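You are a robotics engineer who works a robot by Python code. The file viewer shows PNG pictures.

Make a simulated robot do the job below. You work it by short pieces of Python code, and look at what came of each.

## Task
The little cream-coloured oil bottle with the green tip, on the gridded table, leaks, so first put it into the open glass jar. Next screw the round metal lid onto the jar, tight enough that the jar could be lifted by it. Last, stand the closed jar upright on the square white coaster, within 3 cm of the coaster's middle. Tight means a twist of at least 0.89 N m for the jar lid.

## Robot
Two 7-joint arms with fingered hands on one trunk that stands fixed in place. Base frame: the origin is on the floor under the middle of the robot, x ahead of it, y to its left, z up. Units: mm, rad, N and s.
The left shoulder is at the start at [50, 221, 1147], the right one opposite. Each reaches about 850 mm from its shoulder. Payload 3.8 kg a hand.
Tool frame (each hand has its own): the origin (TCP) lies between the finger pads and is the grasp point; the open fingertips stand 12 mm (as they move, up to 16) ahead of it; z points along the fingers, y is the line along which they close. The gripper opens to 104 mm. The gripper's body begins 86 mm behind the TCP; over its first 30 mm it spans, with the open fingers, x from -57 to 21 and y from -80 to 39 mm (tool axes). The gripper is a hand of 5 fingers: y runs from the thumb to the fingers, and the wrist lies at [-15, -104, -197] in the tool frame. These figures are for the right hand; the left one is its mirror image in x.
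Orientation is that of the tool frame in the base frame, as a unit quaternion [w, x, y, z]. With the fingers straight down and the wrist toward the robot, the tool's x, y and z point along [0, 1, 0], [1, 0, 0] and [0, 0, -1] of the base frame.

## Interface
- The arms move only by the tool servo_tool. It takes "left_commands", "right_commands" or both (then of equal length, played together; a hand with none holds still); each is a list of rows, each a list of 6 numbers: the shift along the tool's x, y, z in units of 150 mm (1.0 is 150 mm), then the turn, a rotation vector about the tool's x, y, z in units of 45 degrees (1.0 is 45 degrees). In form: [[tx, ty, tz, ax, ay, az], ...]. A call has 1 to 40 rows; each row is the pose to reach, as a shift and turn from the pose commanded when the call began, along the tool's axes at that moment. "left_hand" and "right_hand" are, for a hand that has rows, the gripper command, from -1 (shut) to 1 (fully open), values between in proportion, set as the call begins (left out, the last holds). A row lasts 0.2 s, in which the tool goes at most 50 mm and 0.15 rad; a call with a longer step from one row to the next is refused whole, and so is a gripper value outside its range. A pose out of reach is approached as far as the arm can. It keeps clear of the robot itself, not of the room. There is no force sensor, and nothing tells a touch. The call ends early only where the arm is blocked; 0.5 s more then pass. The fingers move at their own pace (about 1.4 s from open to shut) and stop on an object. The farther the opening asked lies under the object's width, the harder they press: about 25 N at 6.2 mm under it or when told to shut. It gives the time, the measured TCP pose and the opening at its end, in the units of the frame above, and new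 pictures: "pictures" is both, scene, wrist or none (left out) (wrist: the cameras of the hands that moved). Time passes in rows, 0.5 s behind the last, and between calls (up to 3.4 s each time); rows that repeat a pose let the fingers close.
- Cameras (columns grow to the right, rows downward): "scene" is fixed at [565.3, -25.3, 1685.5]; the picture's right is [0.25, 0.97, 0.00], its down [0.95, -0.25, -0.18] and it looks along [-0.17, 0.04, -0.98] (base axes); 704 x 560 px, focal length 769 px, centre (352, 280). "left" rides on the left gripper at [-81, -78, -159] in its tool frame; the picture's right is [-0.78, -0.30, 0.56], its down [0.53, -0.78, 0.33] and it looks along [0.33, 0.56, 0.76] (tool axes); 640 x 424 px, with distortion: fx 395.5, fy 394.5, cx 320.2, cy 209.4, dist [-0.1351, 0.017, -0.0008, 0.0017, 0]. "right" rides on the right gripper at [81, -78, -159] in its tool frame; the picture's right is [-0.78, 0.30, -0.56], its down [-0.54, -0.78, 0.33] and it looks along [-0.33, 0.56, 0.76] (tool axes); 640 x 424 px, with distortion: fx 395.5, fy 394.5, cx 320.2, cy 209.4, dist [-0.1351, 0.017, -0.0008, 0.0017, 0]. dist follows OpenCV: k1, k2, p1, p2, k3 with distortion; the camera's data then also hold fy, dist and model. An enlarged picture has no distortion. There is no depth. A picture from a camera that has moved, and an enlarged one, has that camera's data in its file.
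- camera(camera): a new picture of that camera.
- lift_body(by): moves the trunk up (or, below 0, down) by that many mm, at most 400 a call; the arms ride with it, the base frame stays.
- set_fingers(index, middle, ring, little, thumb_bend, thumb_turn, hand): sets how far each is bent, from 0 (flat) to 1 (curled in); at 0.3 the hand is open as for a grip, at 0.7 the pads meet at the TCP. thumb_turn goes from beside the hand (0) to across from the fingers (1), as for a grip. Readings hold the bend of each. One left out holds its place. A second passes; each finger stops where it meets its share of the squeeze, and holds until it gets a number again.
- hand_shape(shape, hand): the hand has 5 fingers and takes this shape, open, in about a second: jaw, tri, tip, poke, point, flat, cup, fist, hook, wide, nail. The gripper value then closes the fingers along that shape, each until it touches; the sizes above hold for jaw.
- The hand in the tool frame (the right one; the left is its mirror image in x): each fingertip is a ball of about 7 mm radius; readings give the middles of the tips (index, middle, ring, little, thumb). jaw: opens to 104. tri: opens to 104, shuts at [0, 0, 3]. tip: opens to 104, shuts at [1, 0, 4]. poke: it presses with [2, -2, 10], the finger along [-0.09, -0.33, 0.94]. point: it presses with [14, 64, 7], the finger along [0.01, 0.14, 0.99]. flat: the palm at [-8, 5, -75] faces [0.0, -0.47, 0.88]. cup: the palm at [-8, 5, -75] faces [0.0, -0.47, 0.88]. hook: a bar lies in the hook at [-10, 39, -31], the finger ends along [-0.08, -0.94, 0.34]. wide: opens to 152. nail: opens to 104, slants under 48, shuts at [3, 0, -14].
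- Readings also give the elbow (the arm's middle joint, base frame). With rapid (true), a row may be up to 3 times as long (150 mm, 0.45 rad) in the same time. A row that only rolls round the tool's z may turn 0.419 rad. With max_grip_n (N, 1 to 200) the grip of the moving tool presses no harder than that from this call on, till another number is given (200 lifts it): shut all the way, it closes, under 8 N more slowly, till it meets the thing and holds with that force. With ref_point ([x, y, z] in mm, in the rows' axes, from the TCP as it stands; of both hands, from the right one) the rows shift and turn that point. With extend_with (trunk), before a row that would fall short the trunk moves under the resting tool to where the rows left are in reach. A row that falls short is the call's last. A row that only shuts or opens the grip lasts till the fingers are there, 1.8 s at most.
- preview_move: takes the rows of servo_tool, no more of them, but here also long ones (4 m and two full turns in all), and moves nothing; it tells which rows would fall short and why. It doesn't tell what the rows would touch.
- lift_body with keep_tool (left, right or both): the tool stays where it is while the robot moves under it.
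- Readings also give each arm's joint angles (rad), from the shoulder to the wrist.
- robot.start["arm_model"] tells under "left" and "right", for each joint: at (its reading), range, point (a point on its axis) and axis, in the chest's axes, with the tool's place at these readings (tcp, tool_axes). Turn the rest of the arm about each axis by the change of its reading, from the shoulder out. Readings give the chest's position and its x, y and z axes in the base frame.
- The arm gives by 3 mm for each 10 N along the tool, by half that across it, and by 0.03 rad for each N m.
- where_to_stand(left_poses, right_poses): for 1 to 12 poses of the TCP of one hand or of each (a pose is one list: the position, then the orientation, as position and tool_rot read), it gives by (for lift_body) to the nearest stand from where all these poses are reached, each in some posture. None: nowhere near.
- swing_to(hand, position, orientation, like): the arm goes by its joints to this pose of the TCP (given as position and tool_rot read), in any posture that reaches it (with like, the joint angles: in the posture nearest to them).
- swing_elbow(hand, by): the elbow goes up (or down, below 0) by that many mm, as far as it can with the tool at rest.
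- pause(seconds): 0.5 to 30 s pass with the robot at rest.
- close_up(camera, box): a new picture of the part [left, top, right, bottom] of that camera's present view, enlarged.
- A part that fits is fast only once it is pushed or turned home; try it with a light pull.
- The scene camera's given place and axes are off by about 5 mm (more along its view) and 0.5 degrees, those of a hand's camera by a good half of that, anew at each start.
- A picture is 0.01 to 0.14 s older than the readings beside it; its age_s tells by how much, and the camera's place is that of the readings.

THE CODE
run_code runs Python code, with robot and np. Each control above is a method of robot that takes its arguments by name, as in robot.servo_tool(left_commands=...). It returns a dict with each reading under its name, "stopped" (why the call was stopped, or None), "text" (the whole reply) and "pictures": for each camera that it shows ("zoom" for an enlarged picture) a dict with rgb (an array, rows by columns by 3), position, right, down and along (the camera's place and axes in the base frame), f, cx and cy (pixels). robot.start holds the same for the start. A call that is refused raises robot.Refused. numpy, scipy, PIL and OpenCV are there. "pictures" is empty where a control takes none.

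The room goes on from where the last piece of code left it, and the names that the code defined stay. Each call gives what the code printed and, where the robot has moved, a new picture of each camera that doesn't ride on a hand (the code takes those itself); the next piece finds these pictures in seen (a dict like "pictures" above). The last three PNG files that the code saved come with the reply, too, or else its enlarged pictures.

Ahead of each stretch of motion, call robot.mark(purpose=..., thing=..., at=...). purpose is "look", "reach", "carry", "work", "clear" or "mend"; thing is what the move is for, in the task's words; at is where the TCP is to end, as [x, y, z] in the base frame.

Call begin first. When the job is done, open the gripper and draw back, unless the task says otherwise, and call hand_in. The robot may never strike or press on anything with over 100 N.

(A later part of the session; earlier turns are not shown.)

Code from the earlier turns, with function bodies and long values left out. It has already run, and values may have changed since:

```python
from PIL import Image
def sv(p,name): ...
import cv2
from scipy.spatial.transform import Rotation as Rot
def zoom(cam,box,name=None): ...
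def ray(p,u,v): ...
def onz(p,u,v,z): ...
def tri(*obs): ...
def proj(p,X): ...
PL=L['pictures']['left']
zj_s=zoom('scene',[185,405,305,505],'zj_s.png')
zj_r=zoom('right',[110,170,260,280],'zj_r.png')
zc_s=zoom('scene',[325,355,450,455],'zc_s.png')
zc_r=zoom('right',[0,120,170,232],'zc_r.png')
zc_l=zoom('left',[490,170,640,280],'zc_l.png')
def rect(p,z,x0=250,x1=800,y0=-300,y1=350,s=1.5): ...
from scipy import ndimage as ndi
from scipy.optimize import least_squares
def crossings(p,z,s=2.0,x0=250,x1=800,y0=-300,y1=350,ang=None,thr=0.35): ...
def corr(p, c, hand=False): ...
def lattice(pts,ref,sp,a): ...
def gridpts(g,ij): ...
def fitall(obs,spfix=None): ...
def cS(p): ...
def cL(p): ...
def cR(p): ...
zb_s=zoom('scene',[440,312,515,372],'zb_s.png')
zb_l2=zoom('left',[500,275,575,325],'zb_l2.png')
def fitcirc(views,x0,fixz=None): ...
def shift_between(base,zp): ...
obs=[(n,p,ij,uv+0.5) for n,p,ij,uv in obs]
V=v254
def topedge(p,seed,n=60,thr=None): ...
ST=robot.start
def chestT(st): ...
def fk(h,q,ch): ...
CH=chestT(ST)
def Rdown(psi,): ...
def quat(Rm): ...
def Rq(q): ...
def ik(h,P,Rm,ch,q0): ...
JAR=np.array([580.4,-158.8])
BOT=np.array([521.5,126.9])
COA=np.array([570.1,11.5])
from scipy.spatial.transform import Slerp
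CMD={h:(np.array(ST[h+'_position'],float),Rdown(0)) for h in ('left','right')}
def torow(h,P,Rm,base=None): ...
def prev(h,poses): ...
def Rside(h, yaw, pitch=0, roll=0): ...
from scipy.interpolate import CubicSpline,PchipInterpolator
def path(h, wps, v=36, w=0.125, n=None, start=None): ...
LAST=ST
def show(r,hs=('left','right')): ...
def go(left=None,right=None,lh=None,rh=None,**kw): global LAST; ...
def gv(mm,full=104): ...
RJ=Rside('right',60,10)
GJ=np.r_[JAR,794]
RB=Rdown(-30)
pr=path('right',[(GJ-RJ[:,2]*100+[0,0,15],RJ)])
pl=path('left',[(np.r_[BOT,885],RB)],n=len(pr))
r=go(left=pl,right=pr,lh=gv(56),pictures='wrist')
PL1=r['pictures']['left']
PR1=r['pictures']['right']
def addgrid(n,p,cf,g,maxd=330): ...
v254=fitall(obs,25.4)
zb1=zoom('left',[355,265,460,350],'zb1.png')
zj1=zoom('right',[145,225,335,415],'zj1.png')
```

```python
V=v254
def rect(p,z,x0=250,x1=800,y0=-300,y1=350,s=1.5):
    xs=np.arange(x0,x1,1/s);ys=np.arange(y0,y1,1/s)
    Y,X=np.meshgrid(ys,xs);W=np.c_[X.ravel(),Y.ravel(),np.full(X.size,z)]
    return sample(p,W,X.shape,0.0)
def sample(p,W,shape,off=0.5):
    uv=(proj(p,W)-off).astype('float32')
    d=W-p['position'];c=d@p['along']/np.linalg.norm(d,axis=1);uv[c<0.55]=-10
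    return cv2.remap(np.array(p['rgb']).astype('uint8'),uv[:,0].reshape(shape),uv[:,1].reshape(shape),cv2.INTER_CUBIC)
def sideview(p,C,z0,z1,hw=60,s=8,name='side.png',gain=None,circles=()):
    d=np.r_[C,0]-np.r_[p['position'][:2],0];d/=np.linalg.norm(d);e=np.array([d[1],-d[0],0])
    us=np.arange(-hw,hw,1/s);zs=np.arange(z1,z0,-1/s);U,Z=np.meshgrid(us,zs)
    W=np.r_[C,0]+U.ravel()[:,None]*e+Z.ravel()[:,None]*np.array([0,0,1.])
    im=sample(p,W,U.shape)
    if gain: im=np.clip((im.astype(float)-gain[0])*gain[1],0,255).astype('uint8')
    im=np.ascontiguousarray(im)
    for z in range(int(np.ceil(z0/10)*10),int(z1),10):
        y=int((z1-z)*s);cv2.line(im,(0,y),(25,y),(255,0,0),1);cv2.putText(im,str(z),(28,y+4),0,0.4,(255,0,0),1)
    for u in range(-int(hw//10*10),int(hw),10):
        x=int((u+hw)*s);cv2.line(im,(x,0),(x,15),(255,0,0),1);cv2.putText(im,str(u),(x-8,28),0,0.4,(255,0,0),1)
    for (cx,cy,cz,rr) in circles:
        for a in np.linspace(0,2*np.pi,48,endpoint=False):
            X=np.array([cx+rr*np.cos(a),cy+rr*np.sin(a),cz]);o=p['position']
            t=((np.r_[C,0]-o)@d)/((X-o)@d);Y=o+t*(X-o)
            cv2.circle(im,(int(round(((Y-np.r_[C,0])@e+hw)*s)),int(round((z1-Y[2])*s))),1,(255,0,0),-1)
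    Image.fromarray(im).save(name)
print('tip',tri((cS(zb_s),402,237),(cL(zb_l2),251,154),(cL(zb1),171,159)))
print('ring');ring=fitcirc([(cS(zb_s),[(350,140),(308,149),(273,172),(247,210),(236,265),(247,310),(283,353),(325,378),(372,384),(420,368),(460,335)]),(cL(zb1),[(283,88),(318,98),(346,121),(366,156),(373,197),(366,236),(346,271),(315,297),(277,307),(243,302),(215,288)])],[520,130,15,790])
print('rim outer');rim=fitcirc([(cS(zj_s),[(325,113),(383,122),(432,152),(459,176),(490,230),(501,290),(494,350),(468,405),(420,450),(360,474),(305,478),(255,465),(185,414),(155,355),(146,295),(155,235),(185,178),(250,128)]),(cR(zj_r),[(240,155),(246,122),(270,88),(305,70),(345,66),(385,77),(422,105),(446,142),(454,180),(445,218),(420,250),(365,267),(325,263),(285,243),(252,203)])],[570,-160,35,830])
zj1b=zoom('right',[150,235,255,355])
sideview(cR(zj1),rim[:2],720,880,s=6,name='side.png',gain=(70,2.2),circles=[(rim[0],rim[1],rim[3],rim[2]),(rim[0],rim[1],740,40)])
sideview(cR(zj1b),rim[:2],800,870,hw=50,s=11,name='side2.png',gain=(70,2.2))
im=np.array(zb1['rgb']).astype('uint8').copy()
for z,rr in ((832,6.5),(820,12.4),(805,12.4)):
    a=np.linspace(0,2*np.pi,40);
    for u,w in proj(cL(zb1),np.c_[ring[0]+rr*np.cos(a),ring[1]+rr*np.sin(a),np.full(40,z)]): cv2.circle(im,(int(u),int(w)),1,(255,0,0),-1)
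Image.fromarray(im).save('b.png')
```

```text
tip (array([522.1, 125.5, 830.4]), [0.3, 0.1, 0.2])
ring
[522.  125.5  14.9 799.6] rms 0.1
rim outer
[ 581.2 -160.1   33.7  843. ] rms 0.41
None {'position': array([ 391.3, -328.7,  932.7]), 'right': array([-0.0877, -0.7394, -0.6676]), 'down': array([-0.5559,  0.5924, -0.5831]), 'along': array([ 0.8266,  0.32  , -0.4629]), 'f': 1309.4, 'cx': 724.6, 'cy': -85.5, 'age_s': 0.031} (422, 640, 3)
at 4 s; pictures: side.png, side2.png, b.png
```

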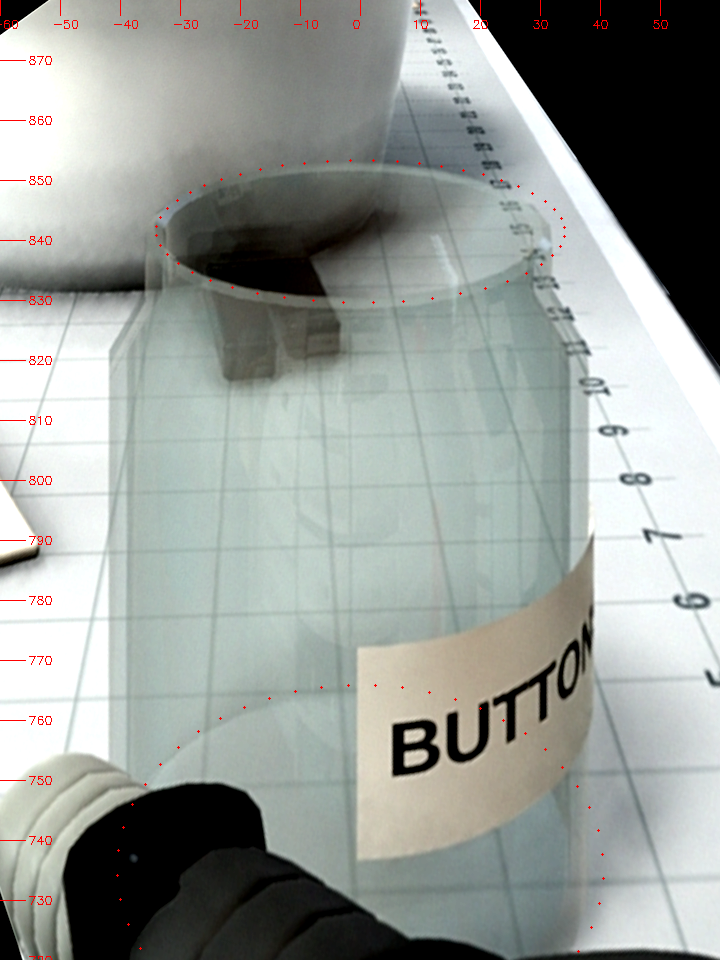

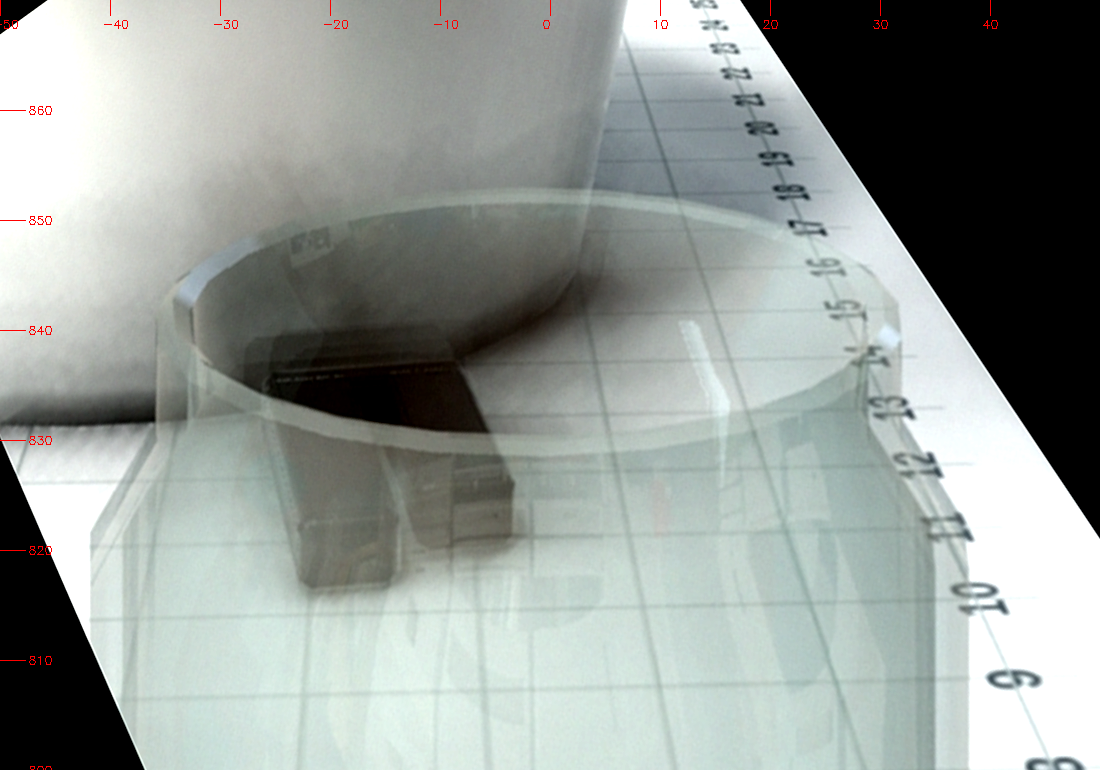

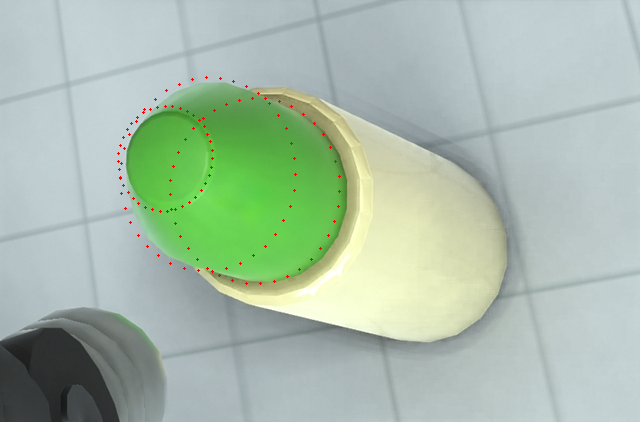

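```python
im=np.array(zb1['rgb']).astype(int);mask=(im[...,1]-im[...,2]>45)&(im[...,1]-im[...,0]>25);mask=ndi.binary_fill_holes(mask)
a=np.linspace(0,2*np.pi,90)
for z in range(802,833,2):
    best=0
    for rr in np.arange(3,14,0.1):
        uv=proj(cL(zb1),np.c_[ring[0]+rr*np.cos(a),ring[1]+rr*np.sin(a),np.full(90,z)]).astype(int)
        if mask[uv[:,1],uv[:,0]].mean()>0.93:best=rr
    print(z,round(best,1),end='; ')
print()
obs.append(addgrid('r',PR1,cR,V[:5],maxd=520))
print(proj(cL(PL1),[np.array(LAST['left_position'])+Rq(LAST['left_tool_rot'])@t for t in LAST['left_fingertips']]))
zf=zoom('left',[255,170,395,400],'zf.png')
zs=zoom('scene',[0,250,220,510],'zs.png')
im=rect(cR(PR1),739.2,450,900,-320,200,2);Image.fromarray(im).save('rect_r.png')
```

```text
802 11.9; 804 12.0; 806 12.1; 808 12.0; 810 12.0; 812 12.0; 814 12.0; 816 11.9; 818 11.2; 820 10.5; 822 9.7; 824 8.9; 826 8.1; 828 7.3; 830 6.3; 832 5.3; 
points 14 mean off [-2.5   0.99  0.  ]
[[310.60000608 225.25395278]
 [248.25940789 274.86190192]
 [207.70680303 297.52052971]
 [177.46701477 309.96981804]
 [354.83687116 350.78647914]]
zf.png {'position': array([ 414.9,   94.5, 1044.7]), 'right': array([-0.6426, -0.5272, -0.5561]), 'down': array([-0.4084,  0.8497, -0.3335]), 'along': array([ 0.6483,  0.0128, -0.7613]), 'f': 700.6, 'cx': 311.4, 'cy': 70.2, 'age_s': 0.015} (422, 640, 3)
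zs.png {'position': array([ 565.3,  -25.3, 1685.5]), 'right': array([0.254 , 0.9672, 0.    ]), 'down': array([ 0.9522, -0.2501, -0.1752]), 'along': array([-0.1695,  0.0445, -0.9845]), 'f': 1656.9, 'cx': 758.2, 'cy': 64.6, 'age_s': 0.076} (560, 704, 3)
at 4 s; pictures: zf.png, zs.png, rect_r.png
```

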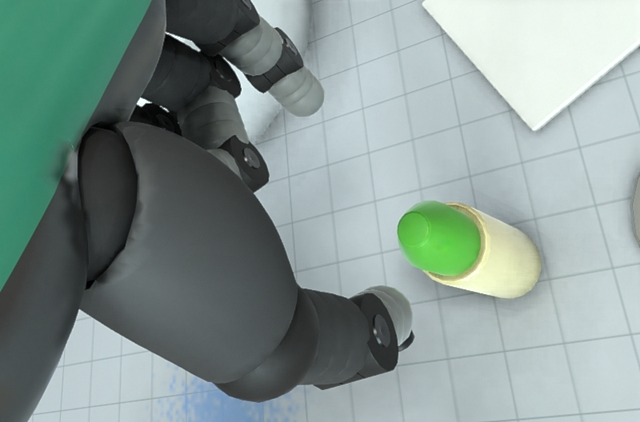

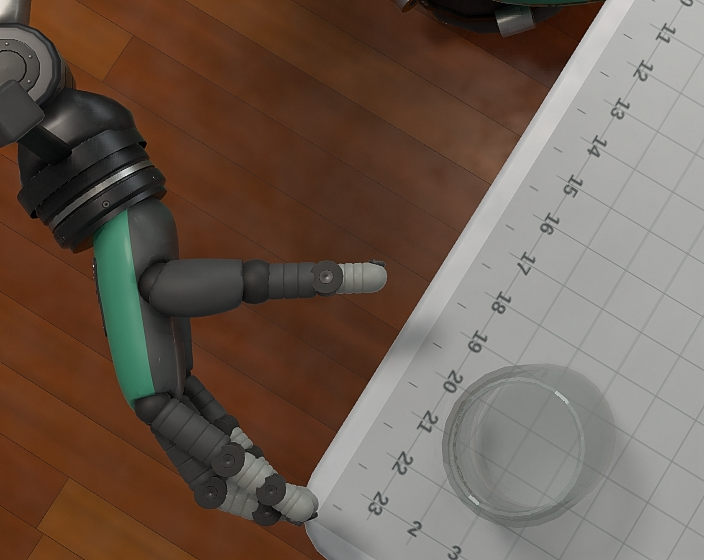

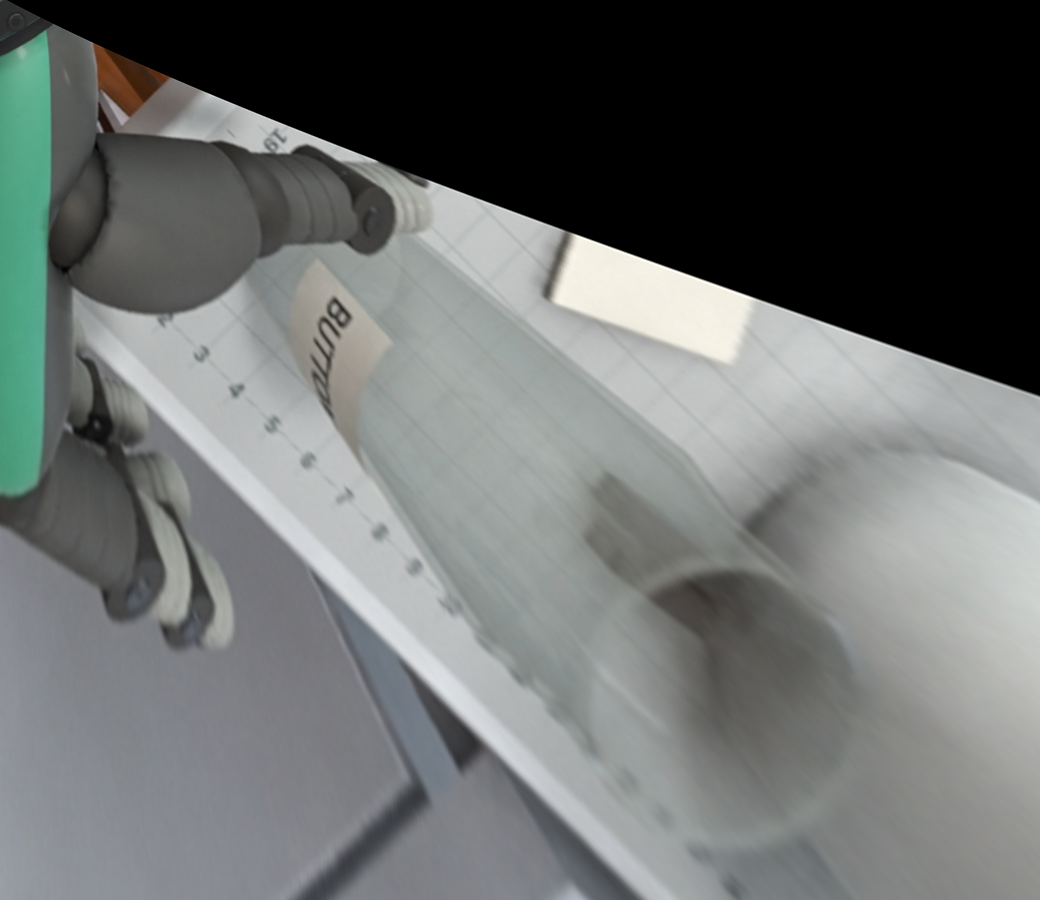

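```python
obs.pop()
BOT=np.array([522.0,125.6]);JAR=np.array([580.2,-159.0])
zh=np.r_[RJ[:2,2],0];zh/=np.linalg.norm(zh)
GJ=np.r_[JAR,795]+zh*11
robot.mark(purpose='reach',thing='oil bottle (left hand); glass jar, to hold it (right hand)',at=[522.0,125.6,819.5])
pr=path('right',[(GJ+[1.0,0,0.7],RJ)],v=22)
pl=path('left',[(np.r_[BOT,819.5]-[1.2,-0.7,0],RB)],n=len(pr))
r=go(left=pl,right=pr,pictures='wrist')
PL2=r['pictures']['left'];PR2=r['pictures']['right'];sv(PL2,'left.png');sv(PR2,'right.png');ST2=r
zf2=zoom('left',[260,170,420,380],'zf.png')
```

```text
t 6.2 stopped None
left pos [523.6 127.3 818.3] err [ 2.8  1.  -1.2] rot err(base) [-0.0017 -0.001   0.0028] grip 55.7
   bend [0.48, 0.93, 0.95, 0.96, 0.49, 1.0] tips [[-0.2, 35.4, 4.5], [8.4, -3.4, -47.2], [25.4, -6.5, -54.5], [36.5, -7.9, -61.2], [-0.4, -36.4, 2.7]]
   q [0.688, 0.723, -0.716, 1.888, 0.749, -1.166, 0.258] elbow [190.7, 400.3, 963.0]
right pos [ 586.9 -149.6  794.3] err [ 0.2 -0.1 -1.4] rot err(base) [-0.0028  0.0037 -0.0006] grip 103.7
   bend [0.3, 0.3, 0.3, 0.3, 0.3, 0.97] tips [[5.9, 58.2, 2.2], [-10.4, 59.1, 4.2], [-28.7, 59.7, 0.4], [-42.7, 57.0, -18.9], [0.2, -58.9, 2.5]]
   q [0.127, 0.316, -0.164, 1.559, 1.599, -0.248, 0.15] elbow [79.0, -304.6, 867.3]
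chest [10.0, 0.7, 1151.2]
zf.png {'position': array([415. ,  95. , 977.3]), 'right': array([-0.6432, -0.5272, -0.5552]), 'down': array([-0.4072,  0.8497, -0.335 ]), 'along': array([ 0.6484,  0.0107, -0.7612]), 'f': 769.4, 'cx': 280.1, 'cy': 77.3, 'age_s': 0.032} (422, 640, 3)
at 6 s; pictures: scene, left.png, right.png, zf.png
```

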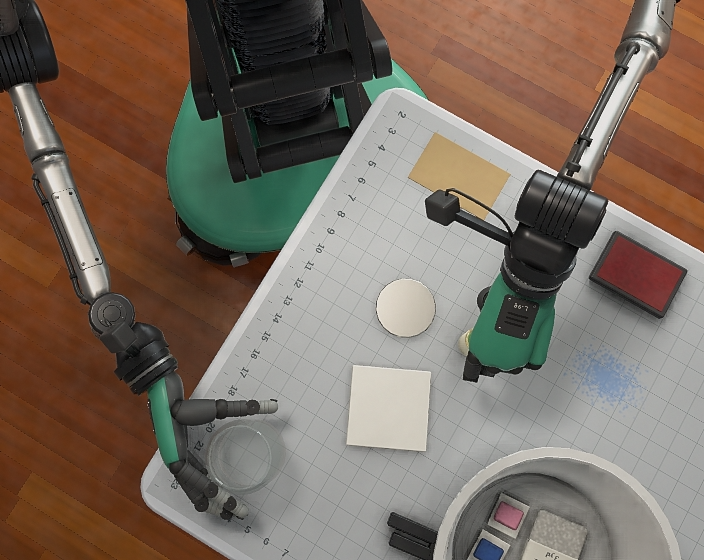

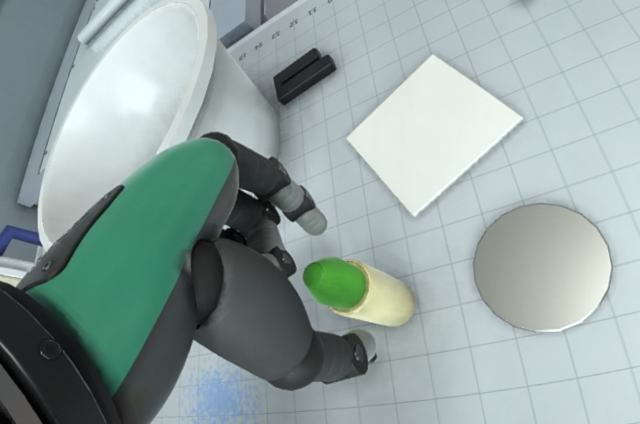

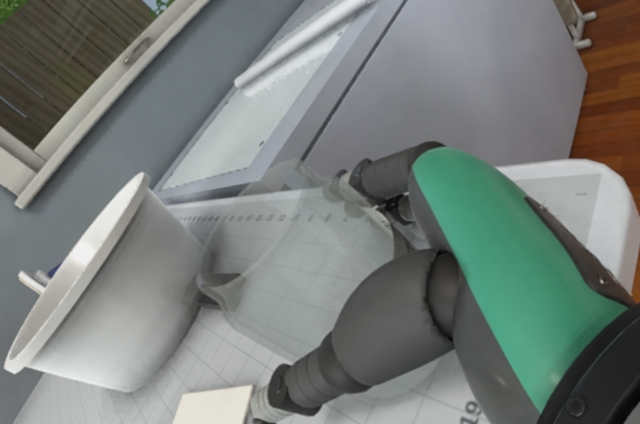

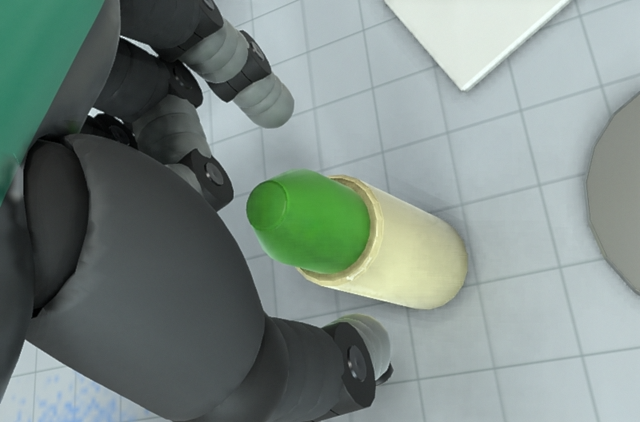

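```python
def tool(st,h): return np.array(st[h+'_position']),Rq(st[h+'_tool_rot'])
def tips(st,h):
    P,Rm=tool(st,h);return np.array([P+Rm@t for t in st[h+'_fingertips']])
def drawball(im,p,X,rad=7,col=(255,0,0),k=1):
    d=X-p['position'];d/=np.linalg.norm(d);e1=np.cross(d,[0,0,1.]);e1/=np.linalg.norm(e1);e2=np.cross(d,e1)
    a=np.linspace(0,2*np.pi,30)
    for u,w in proj(p,X+rad*(np.cos(a)[:,None]*e1+np.sin(a)[:,None]*e2)): cv2.circle(im,(int(u*k),int(w*k)),1,col,-1)
def drawcirc(im,p,c,z,rr,col=(255,0,0),k=1,n=48):
    a=np.linspace(0,2*np.pi,n)
    for u,w in proj(p,np.c_[c[0]+rr*np.cos(a),c[1]+rr*np.sin(a),np.full(n,z)]): cv2.circle(im,(int(u*k),int(w*k)),1,col,-1)
def big(p,k=2): return np.ascontiguousarray(cv2.resize(np.array(p['rgb']).astype('uint8'),None,fx=k,fy=k,interpolation=cv2.INTER_CUBIC))
im=big(zf2)
for X in tips(ST2,'left')[[0,4]]: drawball(im,cL(zf2),X,k=2)
drawcirc(im,cL(zf2),BOT,830.4,6,k=2);drawcirc(im,cL(zf2),BOT,799.6,14.9,k=2)
Image.fromarray(im).save('a.png')
X=onz(cL(zf2),268,205,830.4);P,Rm=tool(ST2,'left');print(X,Rm.T@(X-P))
zj2=zoom('right',[180,140,420,424])
sideview(cR(zj2),JAR,760,880,s=8,name='side.png',gain=(70,2.2),circles=[(JAR[0],JAR[1],842.7,33.5)])
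zs2=zoom('scene',[150,385,310,540]);im=big(zs2)
for X in tips(ST2,'right'): drawball(im,cS(zs2),X,k=2)
drawcirc(im,cS(zs2),JAR,842.7,33.5,k=2);Image.fromarray(im).save('b.png')
print(PL2['position'],zf2['position'])
```

```text
[522.12534512 124.82295751 830.4       ] [ -2.89452398  -0.02557189 -12.09716593]
None {'position': array([ 448.2, -233.4,  902.5]), 'right': array([-0.0876, -0.7404, -0.6664]), 'down': array([-0.5551,  0.5918, -0.5845]), 'along': array([ 0.8272,  0.3187, -0.4627]), 'f': 555.0, 'cx': 351.5, 'cy': 99.7, 'age_s': 0.048} (422, 640, 3)
None {'position': array([ 565.3,  -25.3, 1685.5]), 'right': array([0.254 , 0.9672, 0.    ]), 'down': array([ 0.9522, -0.2501, -0.1752]), 'along': array([-0.1695,  0.0445, -0.9845]), 'f': 2779.4, 'cx': 792.8, 'cy': -379.4, 'age_s': 0.06} (560, 704, 3)
[415.   95.  977.3] [415.   95.  977.3]
at 6 s; pictures: a.png, side.png, b.png
```

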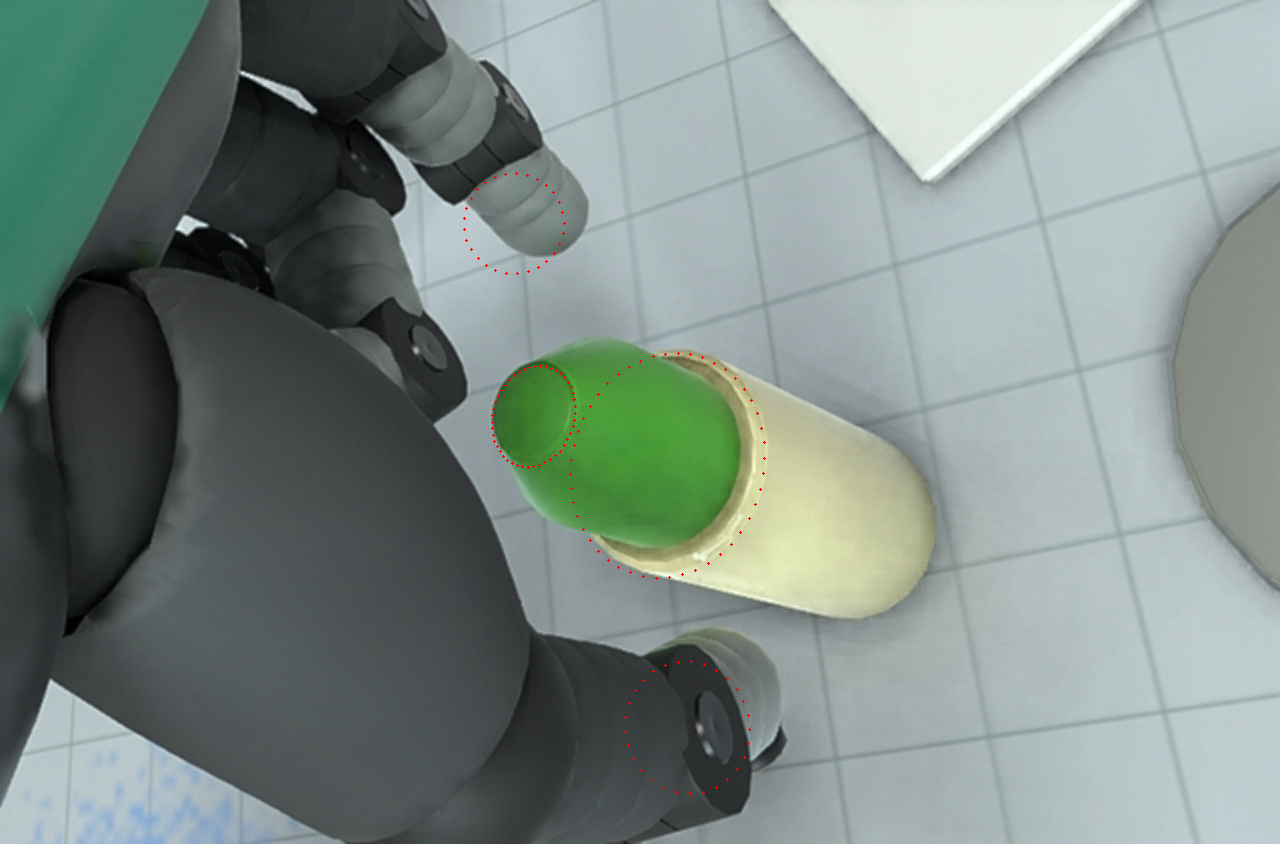

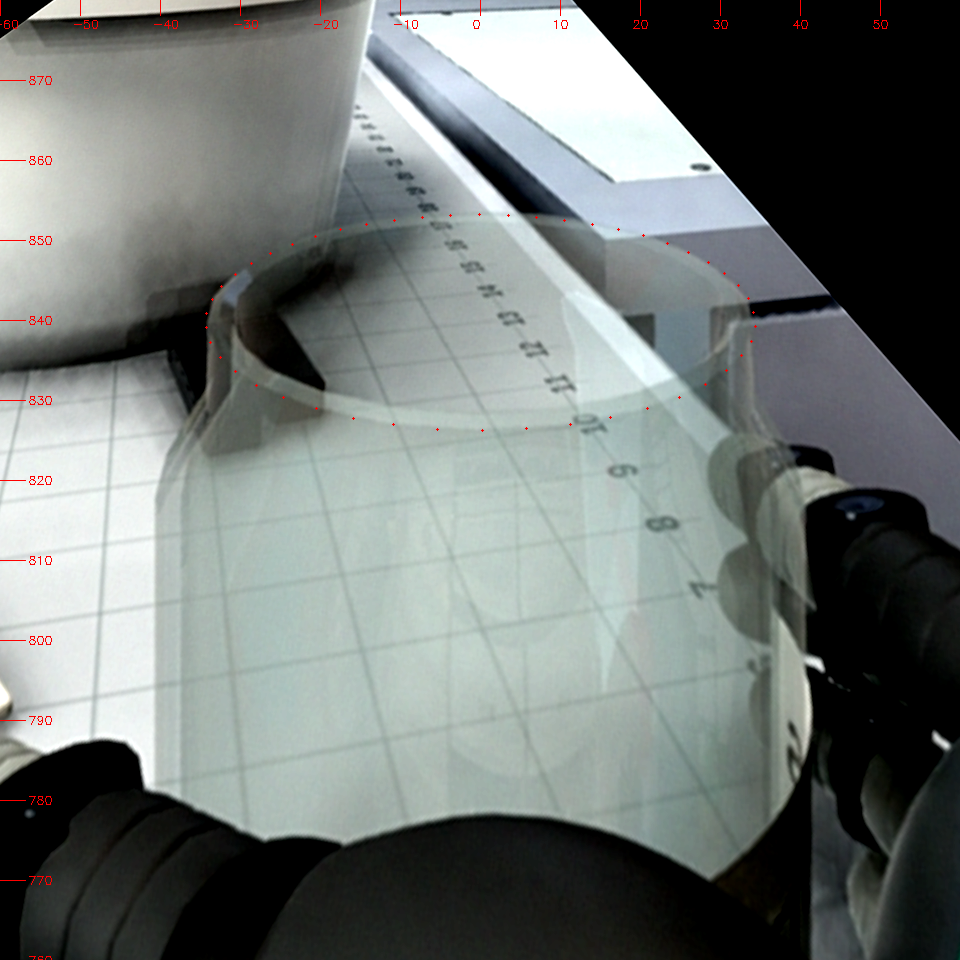

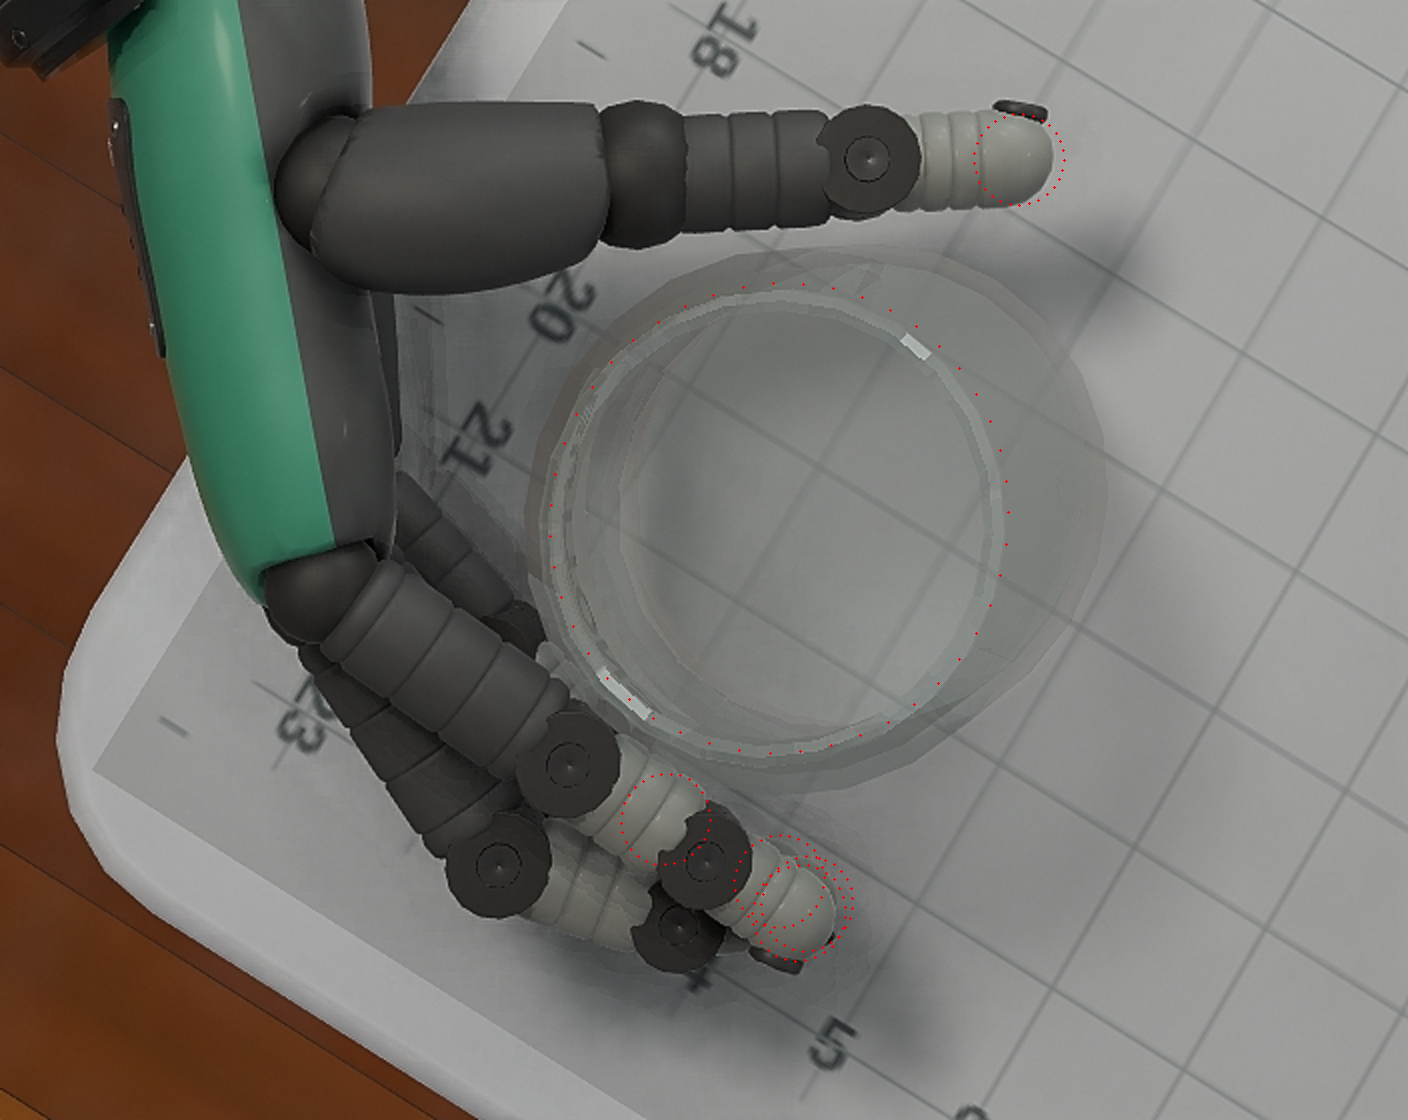

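```python
zr2=zoom('right',[230,140,430,424]);im=big(zr2)
for X in tips(ST2,'right'): drawball(im,cR(zr2),X,k=2)
Image.fromarray(im).save('a.png')
im=big(PL,4)
for X in tips(ST,'left'): drawball(im,cL(PL),X,k=4)
Image.fromarray(im[500:1696,800:1800]).save('b.png')
zs3=zoom('scene',[430,270,560,400]);im=big(zs3)
for X in tips(ST2,'left'): drawball(im,cS(zs3),X,k=2)
drawcirc(im,cS(zs3),BOT,799.6,14.9,k=2,col=(0,0,255))
Image.fromarray(im).save('c.png')
```

```text
None {'position': array([ 448.2, -233.4,  902.5]), 'right': array([-0.0876, -0.7404, -0.6664]), 'down': array([-0.5551,  0.5918, -0.5845]), 'along': array([ 0.8272,  0.3187, -0.4627]), 'f': 561.0, 'cx': 305.5, 'cy': 99.9, 'age_s': 0.048} (422, 640, 3)
None {'position': array([ 565.3,  -25.3, 1685.5]), 'right': array([0.254 , 0.9672, 0.    ]), 'down': array([ 0.9522, -0.2501, -0.1752]), 'along': array([-0.1695,  0.0445, -0.9845]), 'f': 3313.9, 'cx': -264.0, 'cy': 43.1, 'age_s': 0.06} (560, 704, 3)
at 6 s; pictures: a.png, b.png, c.png
```

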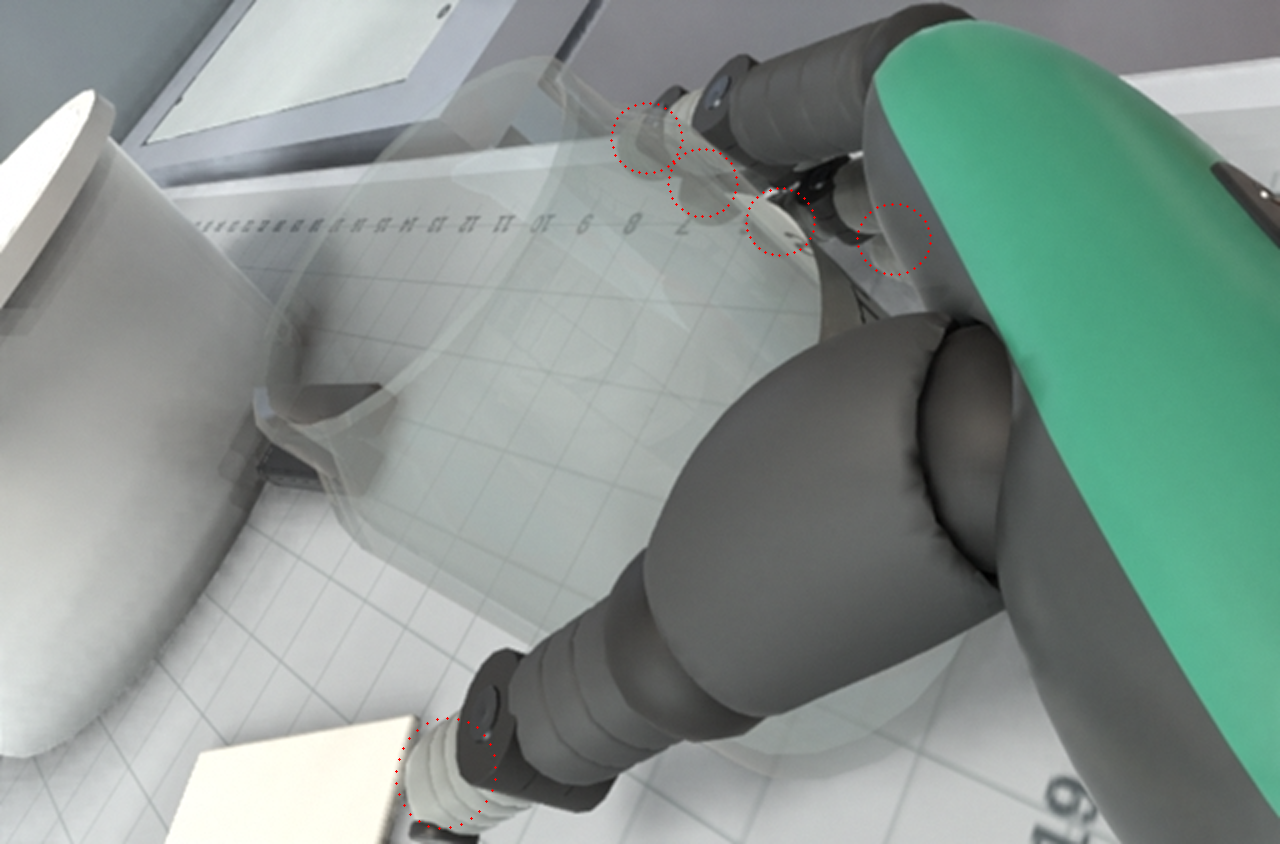

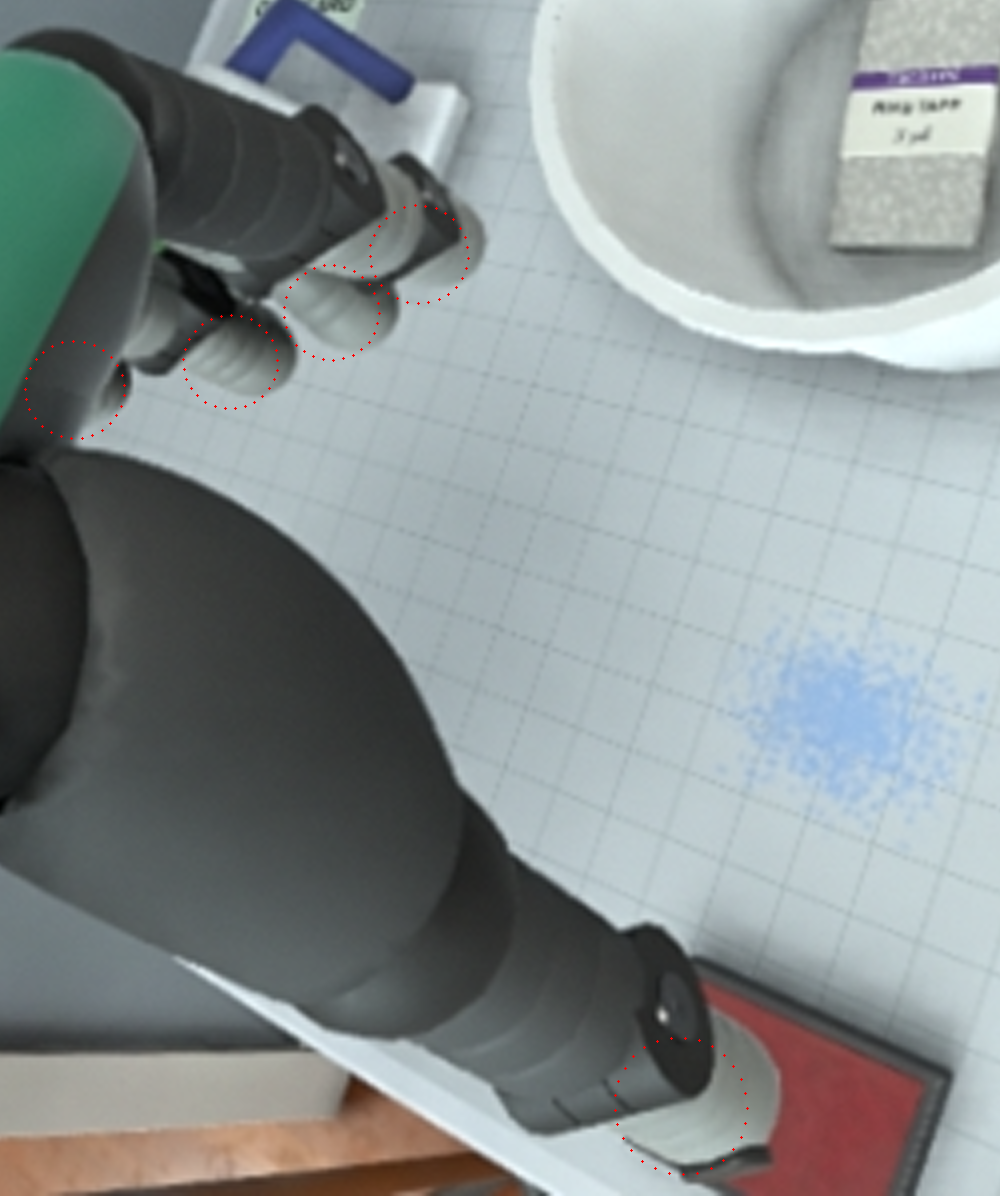

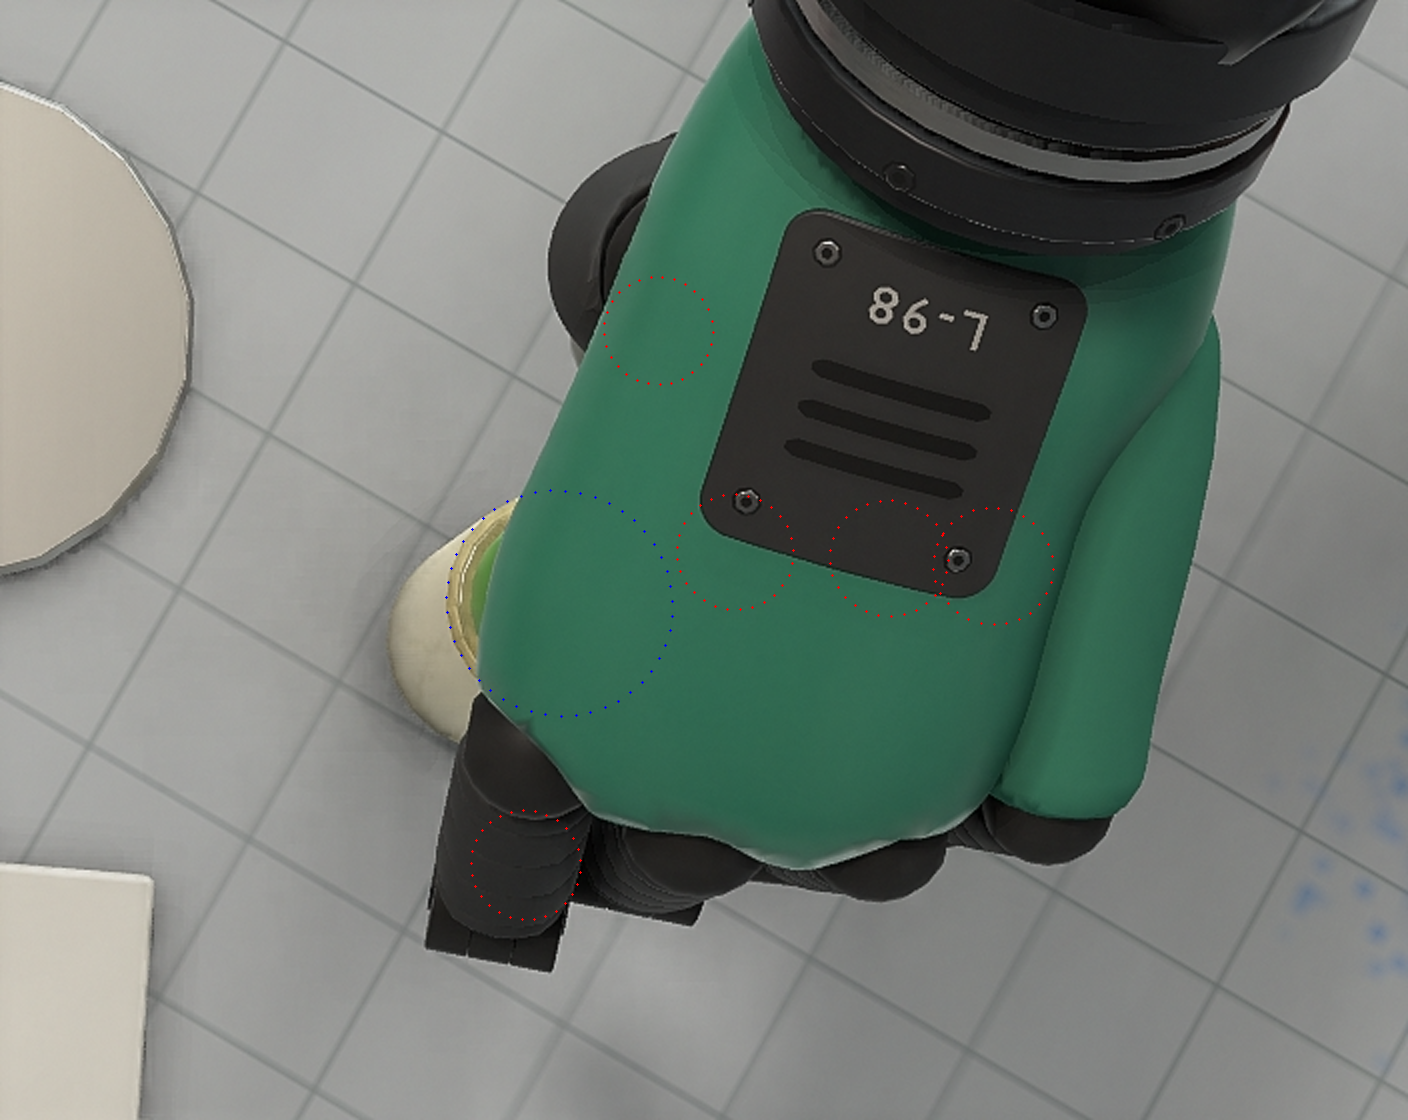

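```python
obs=[o for o in obs]
obs.append(addgrid('l',PL2,cL,V[:5],maxd=280))
def key(p): return tuple(np.round(p['position'],0))
# fixed 3D marks (fingertips): cam, pic, X, uv, sigma mm
FT=[]
tl=tips(ST2,'left');FT+=[('l',zf2,tl[0],(269,103)),('l',zf2,tl[4],(360,347))]
tl=tips(ST,'left');FT+=[('l',PL,tl[i],((800+u)/4,(500+w)/4)) for i,u,w in ((0,436,243),(1,351,303),(2,249,349))]
tr=tips(ST2,'right');FT+=[('r',zr2,tr[i],(u/2,w/2)) for i,u,w in ((0,652,148),(1,709,191),(4,454,783))]
FS=[('s',zs2,tr[4],(504,79.5)),('s',zs2,tr[0],(395.5,455.5))]
rs=fitcirc([(cS(zj_s),[(325,113),(383,122),(432,152),(459,176),(490,230),(501,290),(494,350),(468,405),(420,450),(360,474),(305,478),(255,465),(185,414),(155,355),(146,295),(155,235),(185,178),(250,128)])],[570,-160,35,843],843)
rr_=fitcirc([(cR(zj_r),[(240,155),(246,122),(270,88),(305,70),(345,66),(385,77),(422,105),(446,142),(454,180),(445,218),(420,250),(365,267),(325,263),(285,243),(252,203)])],[570,-160,35,843],843)
PT={'rim':[('s',zj_s,proj(cS(zj_s),[rs[0],rs[1],843])[0]),('r',zj_r,proj(cR(zj_r),[rr_[0],rr_[1],843])[0]),('r',zj1,proj(cR(zj1),[580.0,-158.8,842.5])[0]),('r',zj2,proj(cR(zj2),[580.2,-159,842.7])[0])],
'tip':[('s',zb_s,(402,237)),('l',zb_l2,(251,154)),('l',zb1,(171,159)),('l',zf2,(268,205))],
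'D':[('s',zc_s,(122,502)),('r',zc_r,(418,239)),('l',zc_l,(582,31)),('r',zj1,(265,345)),('r',zr2,(207,358))],
'C':[('s',zc_s,(567,539)),('r',zc_r,(256,62)),('l',zc_l,(249,108)),('r',zj1,(158,364)),('r',zr2,(100,376.5))],
'B':[('s',zc_s,(596,95)),('l',zc_l,(329,362)),('l',zf2,(464,88))]}
X0={'rim':[580,-159,843],'tip':[522,125,830],'D':[599,-48,743],'C':[630,40,743],'B':[542,71,743]}
def bundle(sp=None):
    keys=sorted({key(p) for n,p,*_ in obs+FS+[o for k in PT for o in PT[k]] if n!='s'});names=list(PT)
    def cam(n,p,v,noise=True):
        q=corr(p,{'s':v[5:11],'l':v[11:17],'r':v[17:23]}[n])
        if n!='s' and noise:
            i=23+6*keys.index(key(p));q=corr(q,v[i:i+6])
        return q
    o0=23+6*len(keys)
    def res(v,rep=False):
        g=v[:5];o=[]
        for n,p,ij,uv in obs: o.append(((proj(cam(n,p,v),gridpts(g,ij))-uv)/0.5).ravel())
        def mm(q,X,uv):
            return (proj(q,X)[0]-uv)/q['f']*((X-q['position'])@q['along'])
        for n,p,X,uv in FT:
            e=mm(cam(n,p,v,False),X,uv);o.append(e/0.7)
            if rep:print('tip',n,e.round(1))
        for n,p,X,uv in FS:
            e=mm(cam(n,p,v),X,uv);o.append(e/1.3)
            if rep:print('tip',n,e.round(1))
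        for i,k in enumerate(names):
            for n,p,uv in PT[k]:
                e=mm(cam(n,p,v),v[o0+3*i:o0+3*i+3],uv);o.append(e/0.5)
        o.append(v[5:11]/np.array([5,5,9,.008,.008,.008]))
        for i in (11,17): o.append(v[i:i+6]/np.array([3,3,4,.005,.005,.005]))
        for i in range(len(keys)): o.append(v[23+6*i:29+6*i]/np.array([.7,.7,.7,.002,.002,.002]))
        if sp:o.append([(g[4]-sp)/0.01])
        return np.concatenate(o)
    v0=np.r_[V[:23],np.zeros(6*len(keys)),np.concatenate([X0[k] for k in names])]
    r=least_squares(res,v0,x_scale='jac');sd=np.sqrt(np.diag(np.linalg.inv(r.jac.T@r.jac)));res(r.x,True)
    print('cost',r.cost,'g',r.x[:5].round(3),sd[:5].round(2));print(r.x[5:23].reshape(3,6).round(4));print(sd[5:23].reshape(3,6).round(4))
    for i,k in enumerate(keys):print(k,r.x[23+6*i:29+6*i].round(4))
    for i,k in enumerate(names):print(k,r.x[o0+3*i:o0+3*i+3].round(1),sd[o0+3*i:o0+3*i+3].round(1))
    return r.x,cam
vb,camb=bundle()
q=camb('l',zf2,vb,False);P,Rm=tool(ST2,'left')
for z in (830,831,832):print(Rm.T@(onz(q,268,205,z)-P))
```

```text
points 63 mean off [ 0.62 -0.56  0.  ]
[ 581.1 -159.8   33.7  843. ] rms 0.34
[ 581.2 -160.4   33.8  843. ] rms 0.34
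tip l [-0.5  0.3]
tip l [-1.   1.3]
tip l [ 0.5 -0.4]
tip l [ 0.  -0.6]
tip l [ 0.2 -0.2]
tip r [-0.  0.]
tip r [-0.3  0.2]
tip r [ 0.2 -0.5]
tip s [-0.2  0. ]
tip s [-0.6 -0.1]
cost 96.22391810695666 g [612.024 -56.849 739.49    0.785  25.482] [0.62 0.45 0.98 0.   0.05]
[[-2.678   5.5799  7.4382 -0.0029 -0.0046 -0.005 ]
 [-3.4738  2.8726 -1.1572  0.0002  0.0031  0.0031]
 [ 0.9596 -1.2134 -1.2503  0.0006  0.001  -0.0032]]
[[1.353  1.5484 1.3047 0.0016 0.0014 0.0019]
 [0.4202 0.4471 0.8537 0.0016 0.0014 0.0018]
 [0.6279 0.581  0.9387 0.002  0.0023 0.0022]]
(np.float64(374.0), np.float64(-121.0), np.float64(1280.0)) [ 0.4034  0.0464 -0.4427 -0.0007  0.0007 -0.0007]
(np.float64(391.0), np.float64(-329.0), np.float64(933.0)) [ 0.0061 -0.1385  0.2357  0.0012 -0.      0.0004]
(np.float64(415.0), np.float64(94.0), np.float64(1045.0)) [ 0.2802 -0.0909 -0.0266  0.0004  0.0011  0.0009]
(np.float64(415.0), np.float64(95.0), np.float64(977.0)) [ 0.4192  0.1581 -0.2847 -0.0005  0.0004 -0.0001]
(np.float64(440.0), np.float64(116.0), np.float64(1274.0)) [-0.1531 -0.4178  0.6287  0.0007 -0.0002 -0.0012]
(np.float64(448.0), np.float64(-233.0), np.float64(902.0)) [-0.1652  0.3082 -0.1708 -0.0009 -0.0001 -0.0002]
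rim [ 581.8 -158.2  844.3] [0.7 0.5 0.8]
tip [522.5 128.3 830.9] [0.7 0.6 1.2]
D [600.2 -47.1 742.3] [0.6 0.5 1. ]
C [631.1  41.6 743. ] [0.7 0.5 1.1]
B [542.8  72.3 743. ] [0.7 0.5 1.5]
[  1.13831367  -0.28700966 -11.7016618 ]
[  0.60524638  -0.81942631 -12.70205105]
[  0.07217908  -1.35184297 -13.7024403 ]
at 6 s; pictures: none, as the robot has not moved
```

```python
V=vb[:23]
robot.mark(purpose='reach',thing='oil bottle (left hand); glass jar, to hold it (right hand)',at=[523.0,127.5,818.5])
r=go(left=[CMD['left']],right=[CMD['right']],lh=-1,rh=-1,max_grip_n=10,pictures='wrist');ST3=r
PL3=r['pictures']['left'];PR3=r['pictures']['right']
zf3=zoom('left',[260,170,420,380],'zf.png')
zj3=zoom('right',[180,140,420,424])
sideview(cR(zj3),[581.8,-158.2],760,880,s=8,name='side.png',gain=(70,2.2),circles=[(581.8,-158.2,844.3,33.5)])
zs3=zoom('scene',[150,385,310,540]);im=big(zs3)
drawcirc(im,cS(zs3),[581.8,-158.2],844.3,33.5,k=2);Image.fromarray(im).save('b.png')
```

```text
t 8.6 stopped None
left pos [523.7 127.3 818.6] err [ 2.9  1.  -0.9] rot err(base) [-0.0017 -0.001   0.0028] grip 14.3
   bend [0.65, 0.96, 0.98, 0.99, 0.63, 1.0] tips [[-1.6, 12.6, 4.0], [9.0, -2.5, -51.2], [25.5, -7.1, -59.3], [36.2, -8.1, -66.1], [0.0, -16.0, 2.6]]
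   q [0.688, 0.723, -0.716, 1.89, 0.749, -1.166, 0.258] elbow [193.5, 400.0, 962.0]
right pos [ 587.2 -149.5  794.5] err [ 0.5 -0.  -1.2] rot err(base) [-0.0015  0.0009 -0.0043] grip 71.2
   bend [0.44, 0.43, 0.43, 0.46, 0.42, 0.99] tips [[6.1, 41.3, 4.1], [-10.6, 42.3, 4.2], [-27.7, 42.4, 0.0], [-42.8, 41.3, -13.6], [0.7, -43.4, 3.7]]
   q [0.127, 0.314, -0.162, 1.559, 1.602, -0.25, 0.141] elbow [79.0, -304.6, 867.3]
chest [10.0, 0.7, 1151.2]
zf.png {'position': array([415. ,  95. , 977.5]), 'right': array([-0.6429, -0.5272, -0.5556]), 'down': array([-0.4071,  0.8497, -0.3352]), 'along': array([ 0.6489,  0.0107, -0.7609]), 'f': 769.4, 'cx': 280.1, 'cy': 77.3, 'age_s': 0.023} (422, 640, 3)
None {'position': array([ 448.3, -233.2,  902.4]), 'right': array([-0.0861, -0.7409, -0.666 ]), 'down': array([-0.5539,  0.5913, -0.5862]), 'along': array([ 0.8282,  0.3185, -0.4612]), 'f': 555.0, 'cx': 351.5, 'cy': 99.7, 'age_s': 0.039} (422, 640, 3)
None {'position': array([ 565.3,  -25.3, 1685.5]), 'right': array([0.254 , 0.9672, 0.    ]), 'down': array([ 0.9522, -0.2501, -0.1752]), 'along': array([-0.1695,  0.0445, -0.9845]), 'f': 2779.4, 'cx': 792.8, 'cy': -379.4, 'age_s': 0.084} (560, 704, 3)
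at 9 s; pictures: scene, zf.png, side.png, b.png
```

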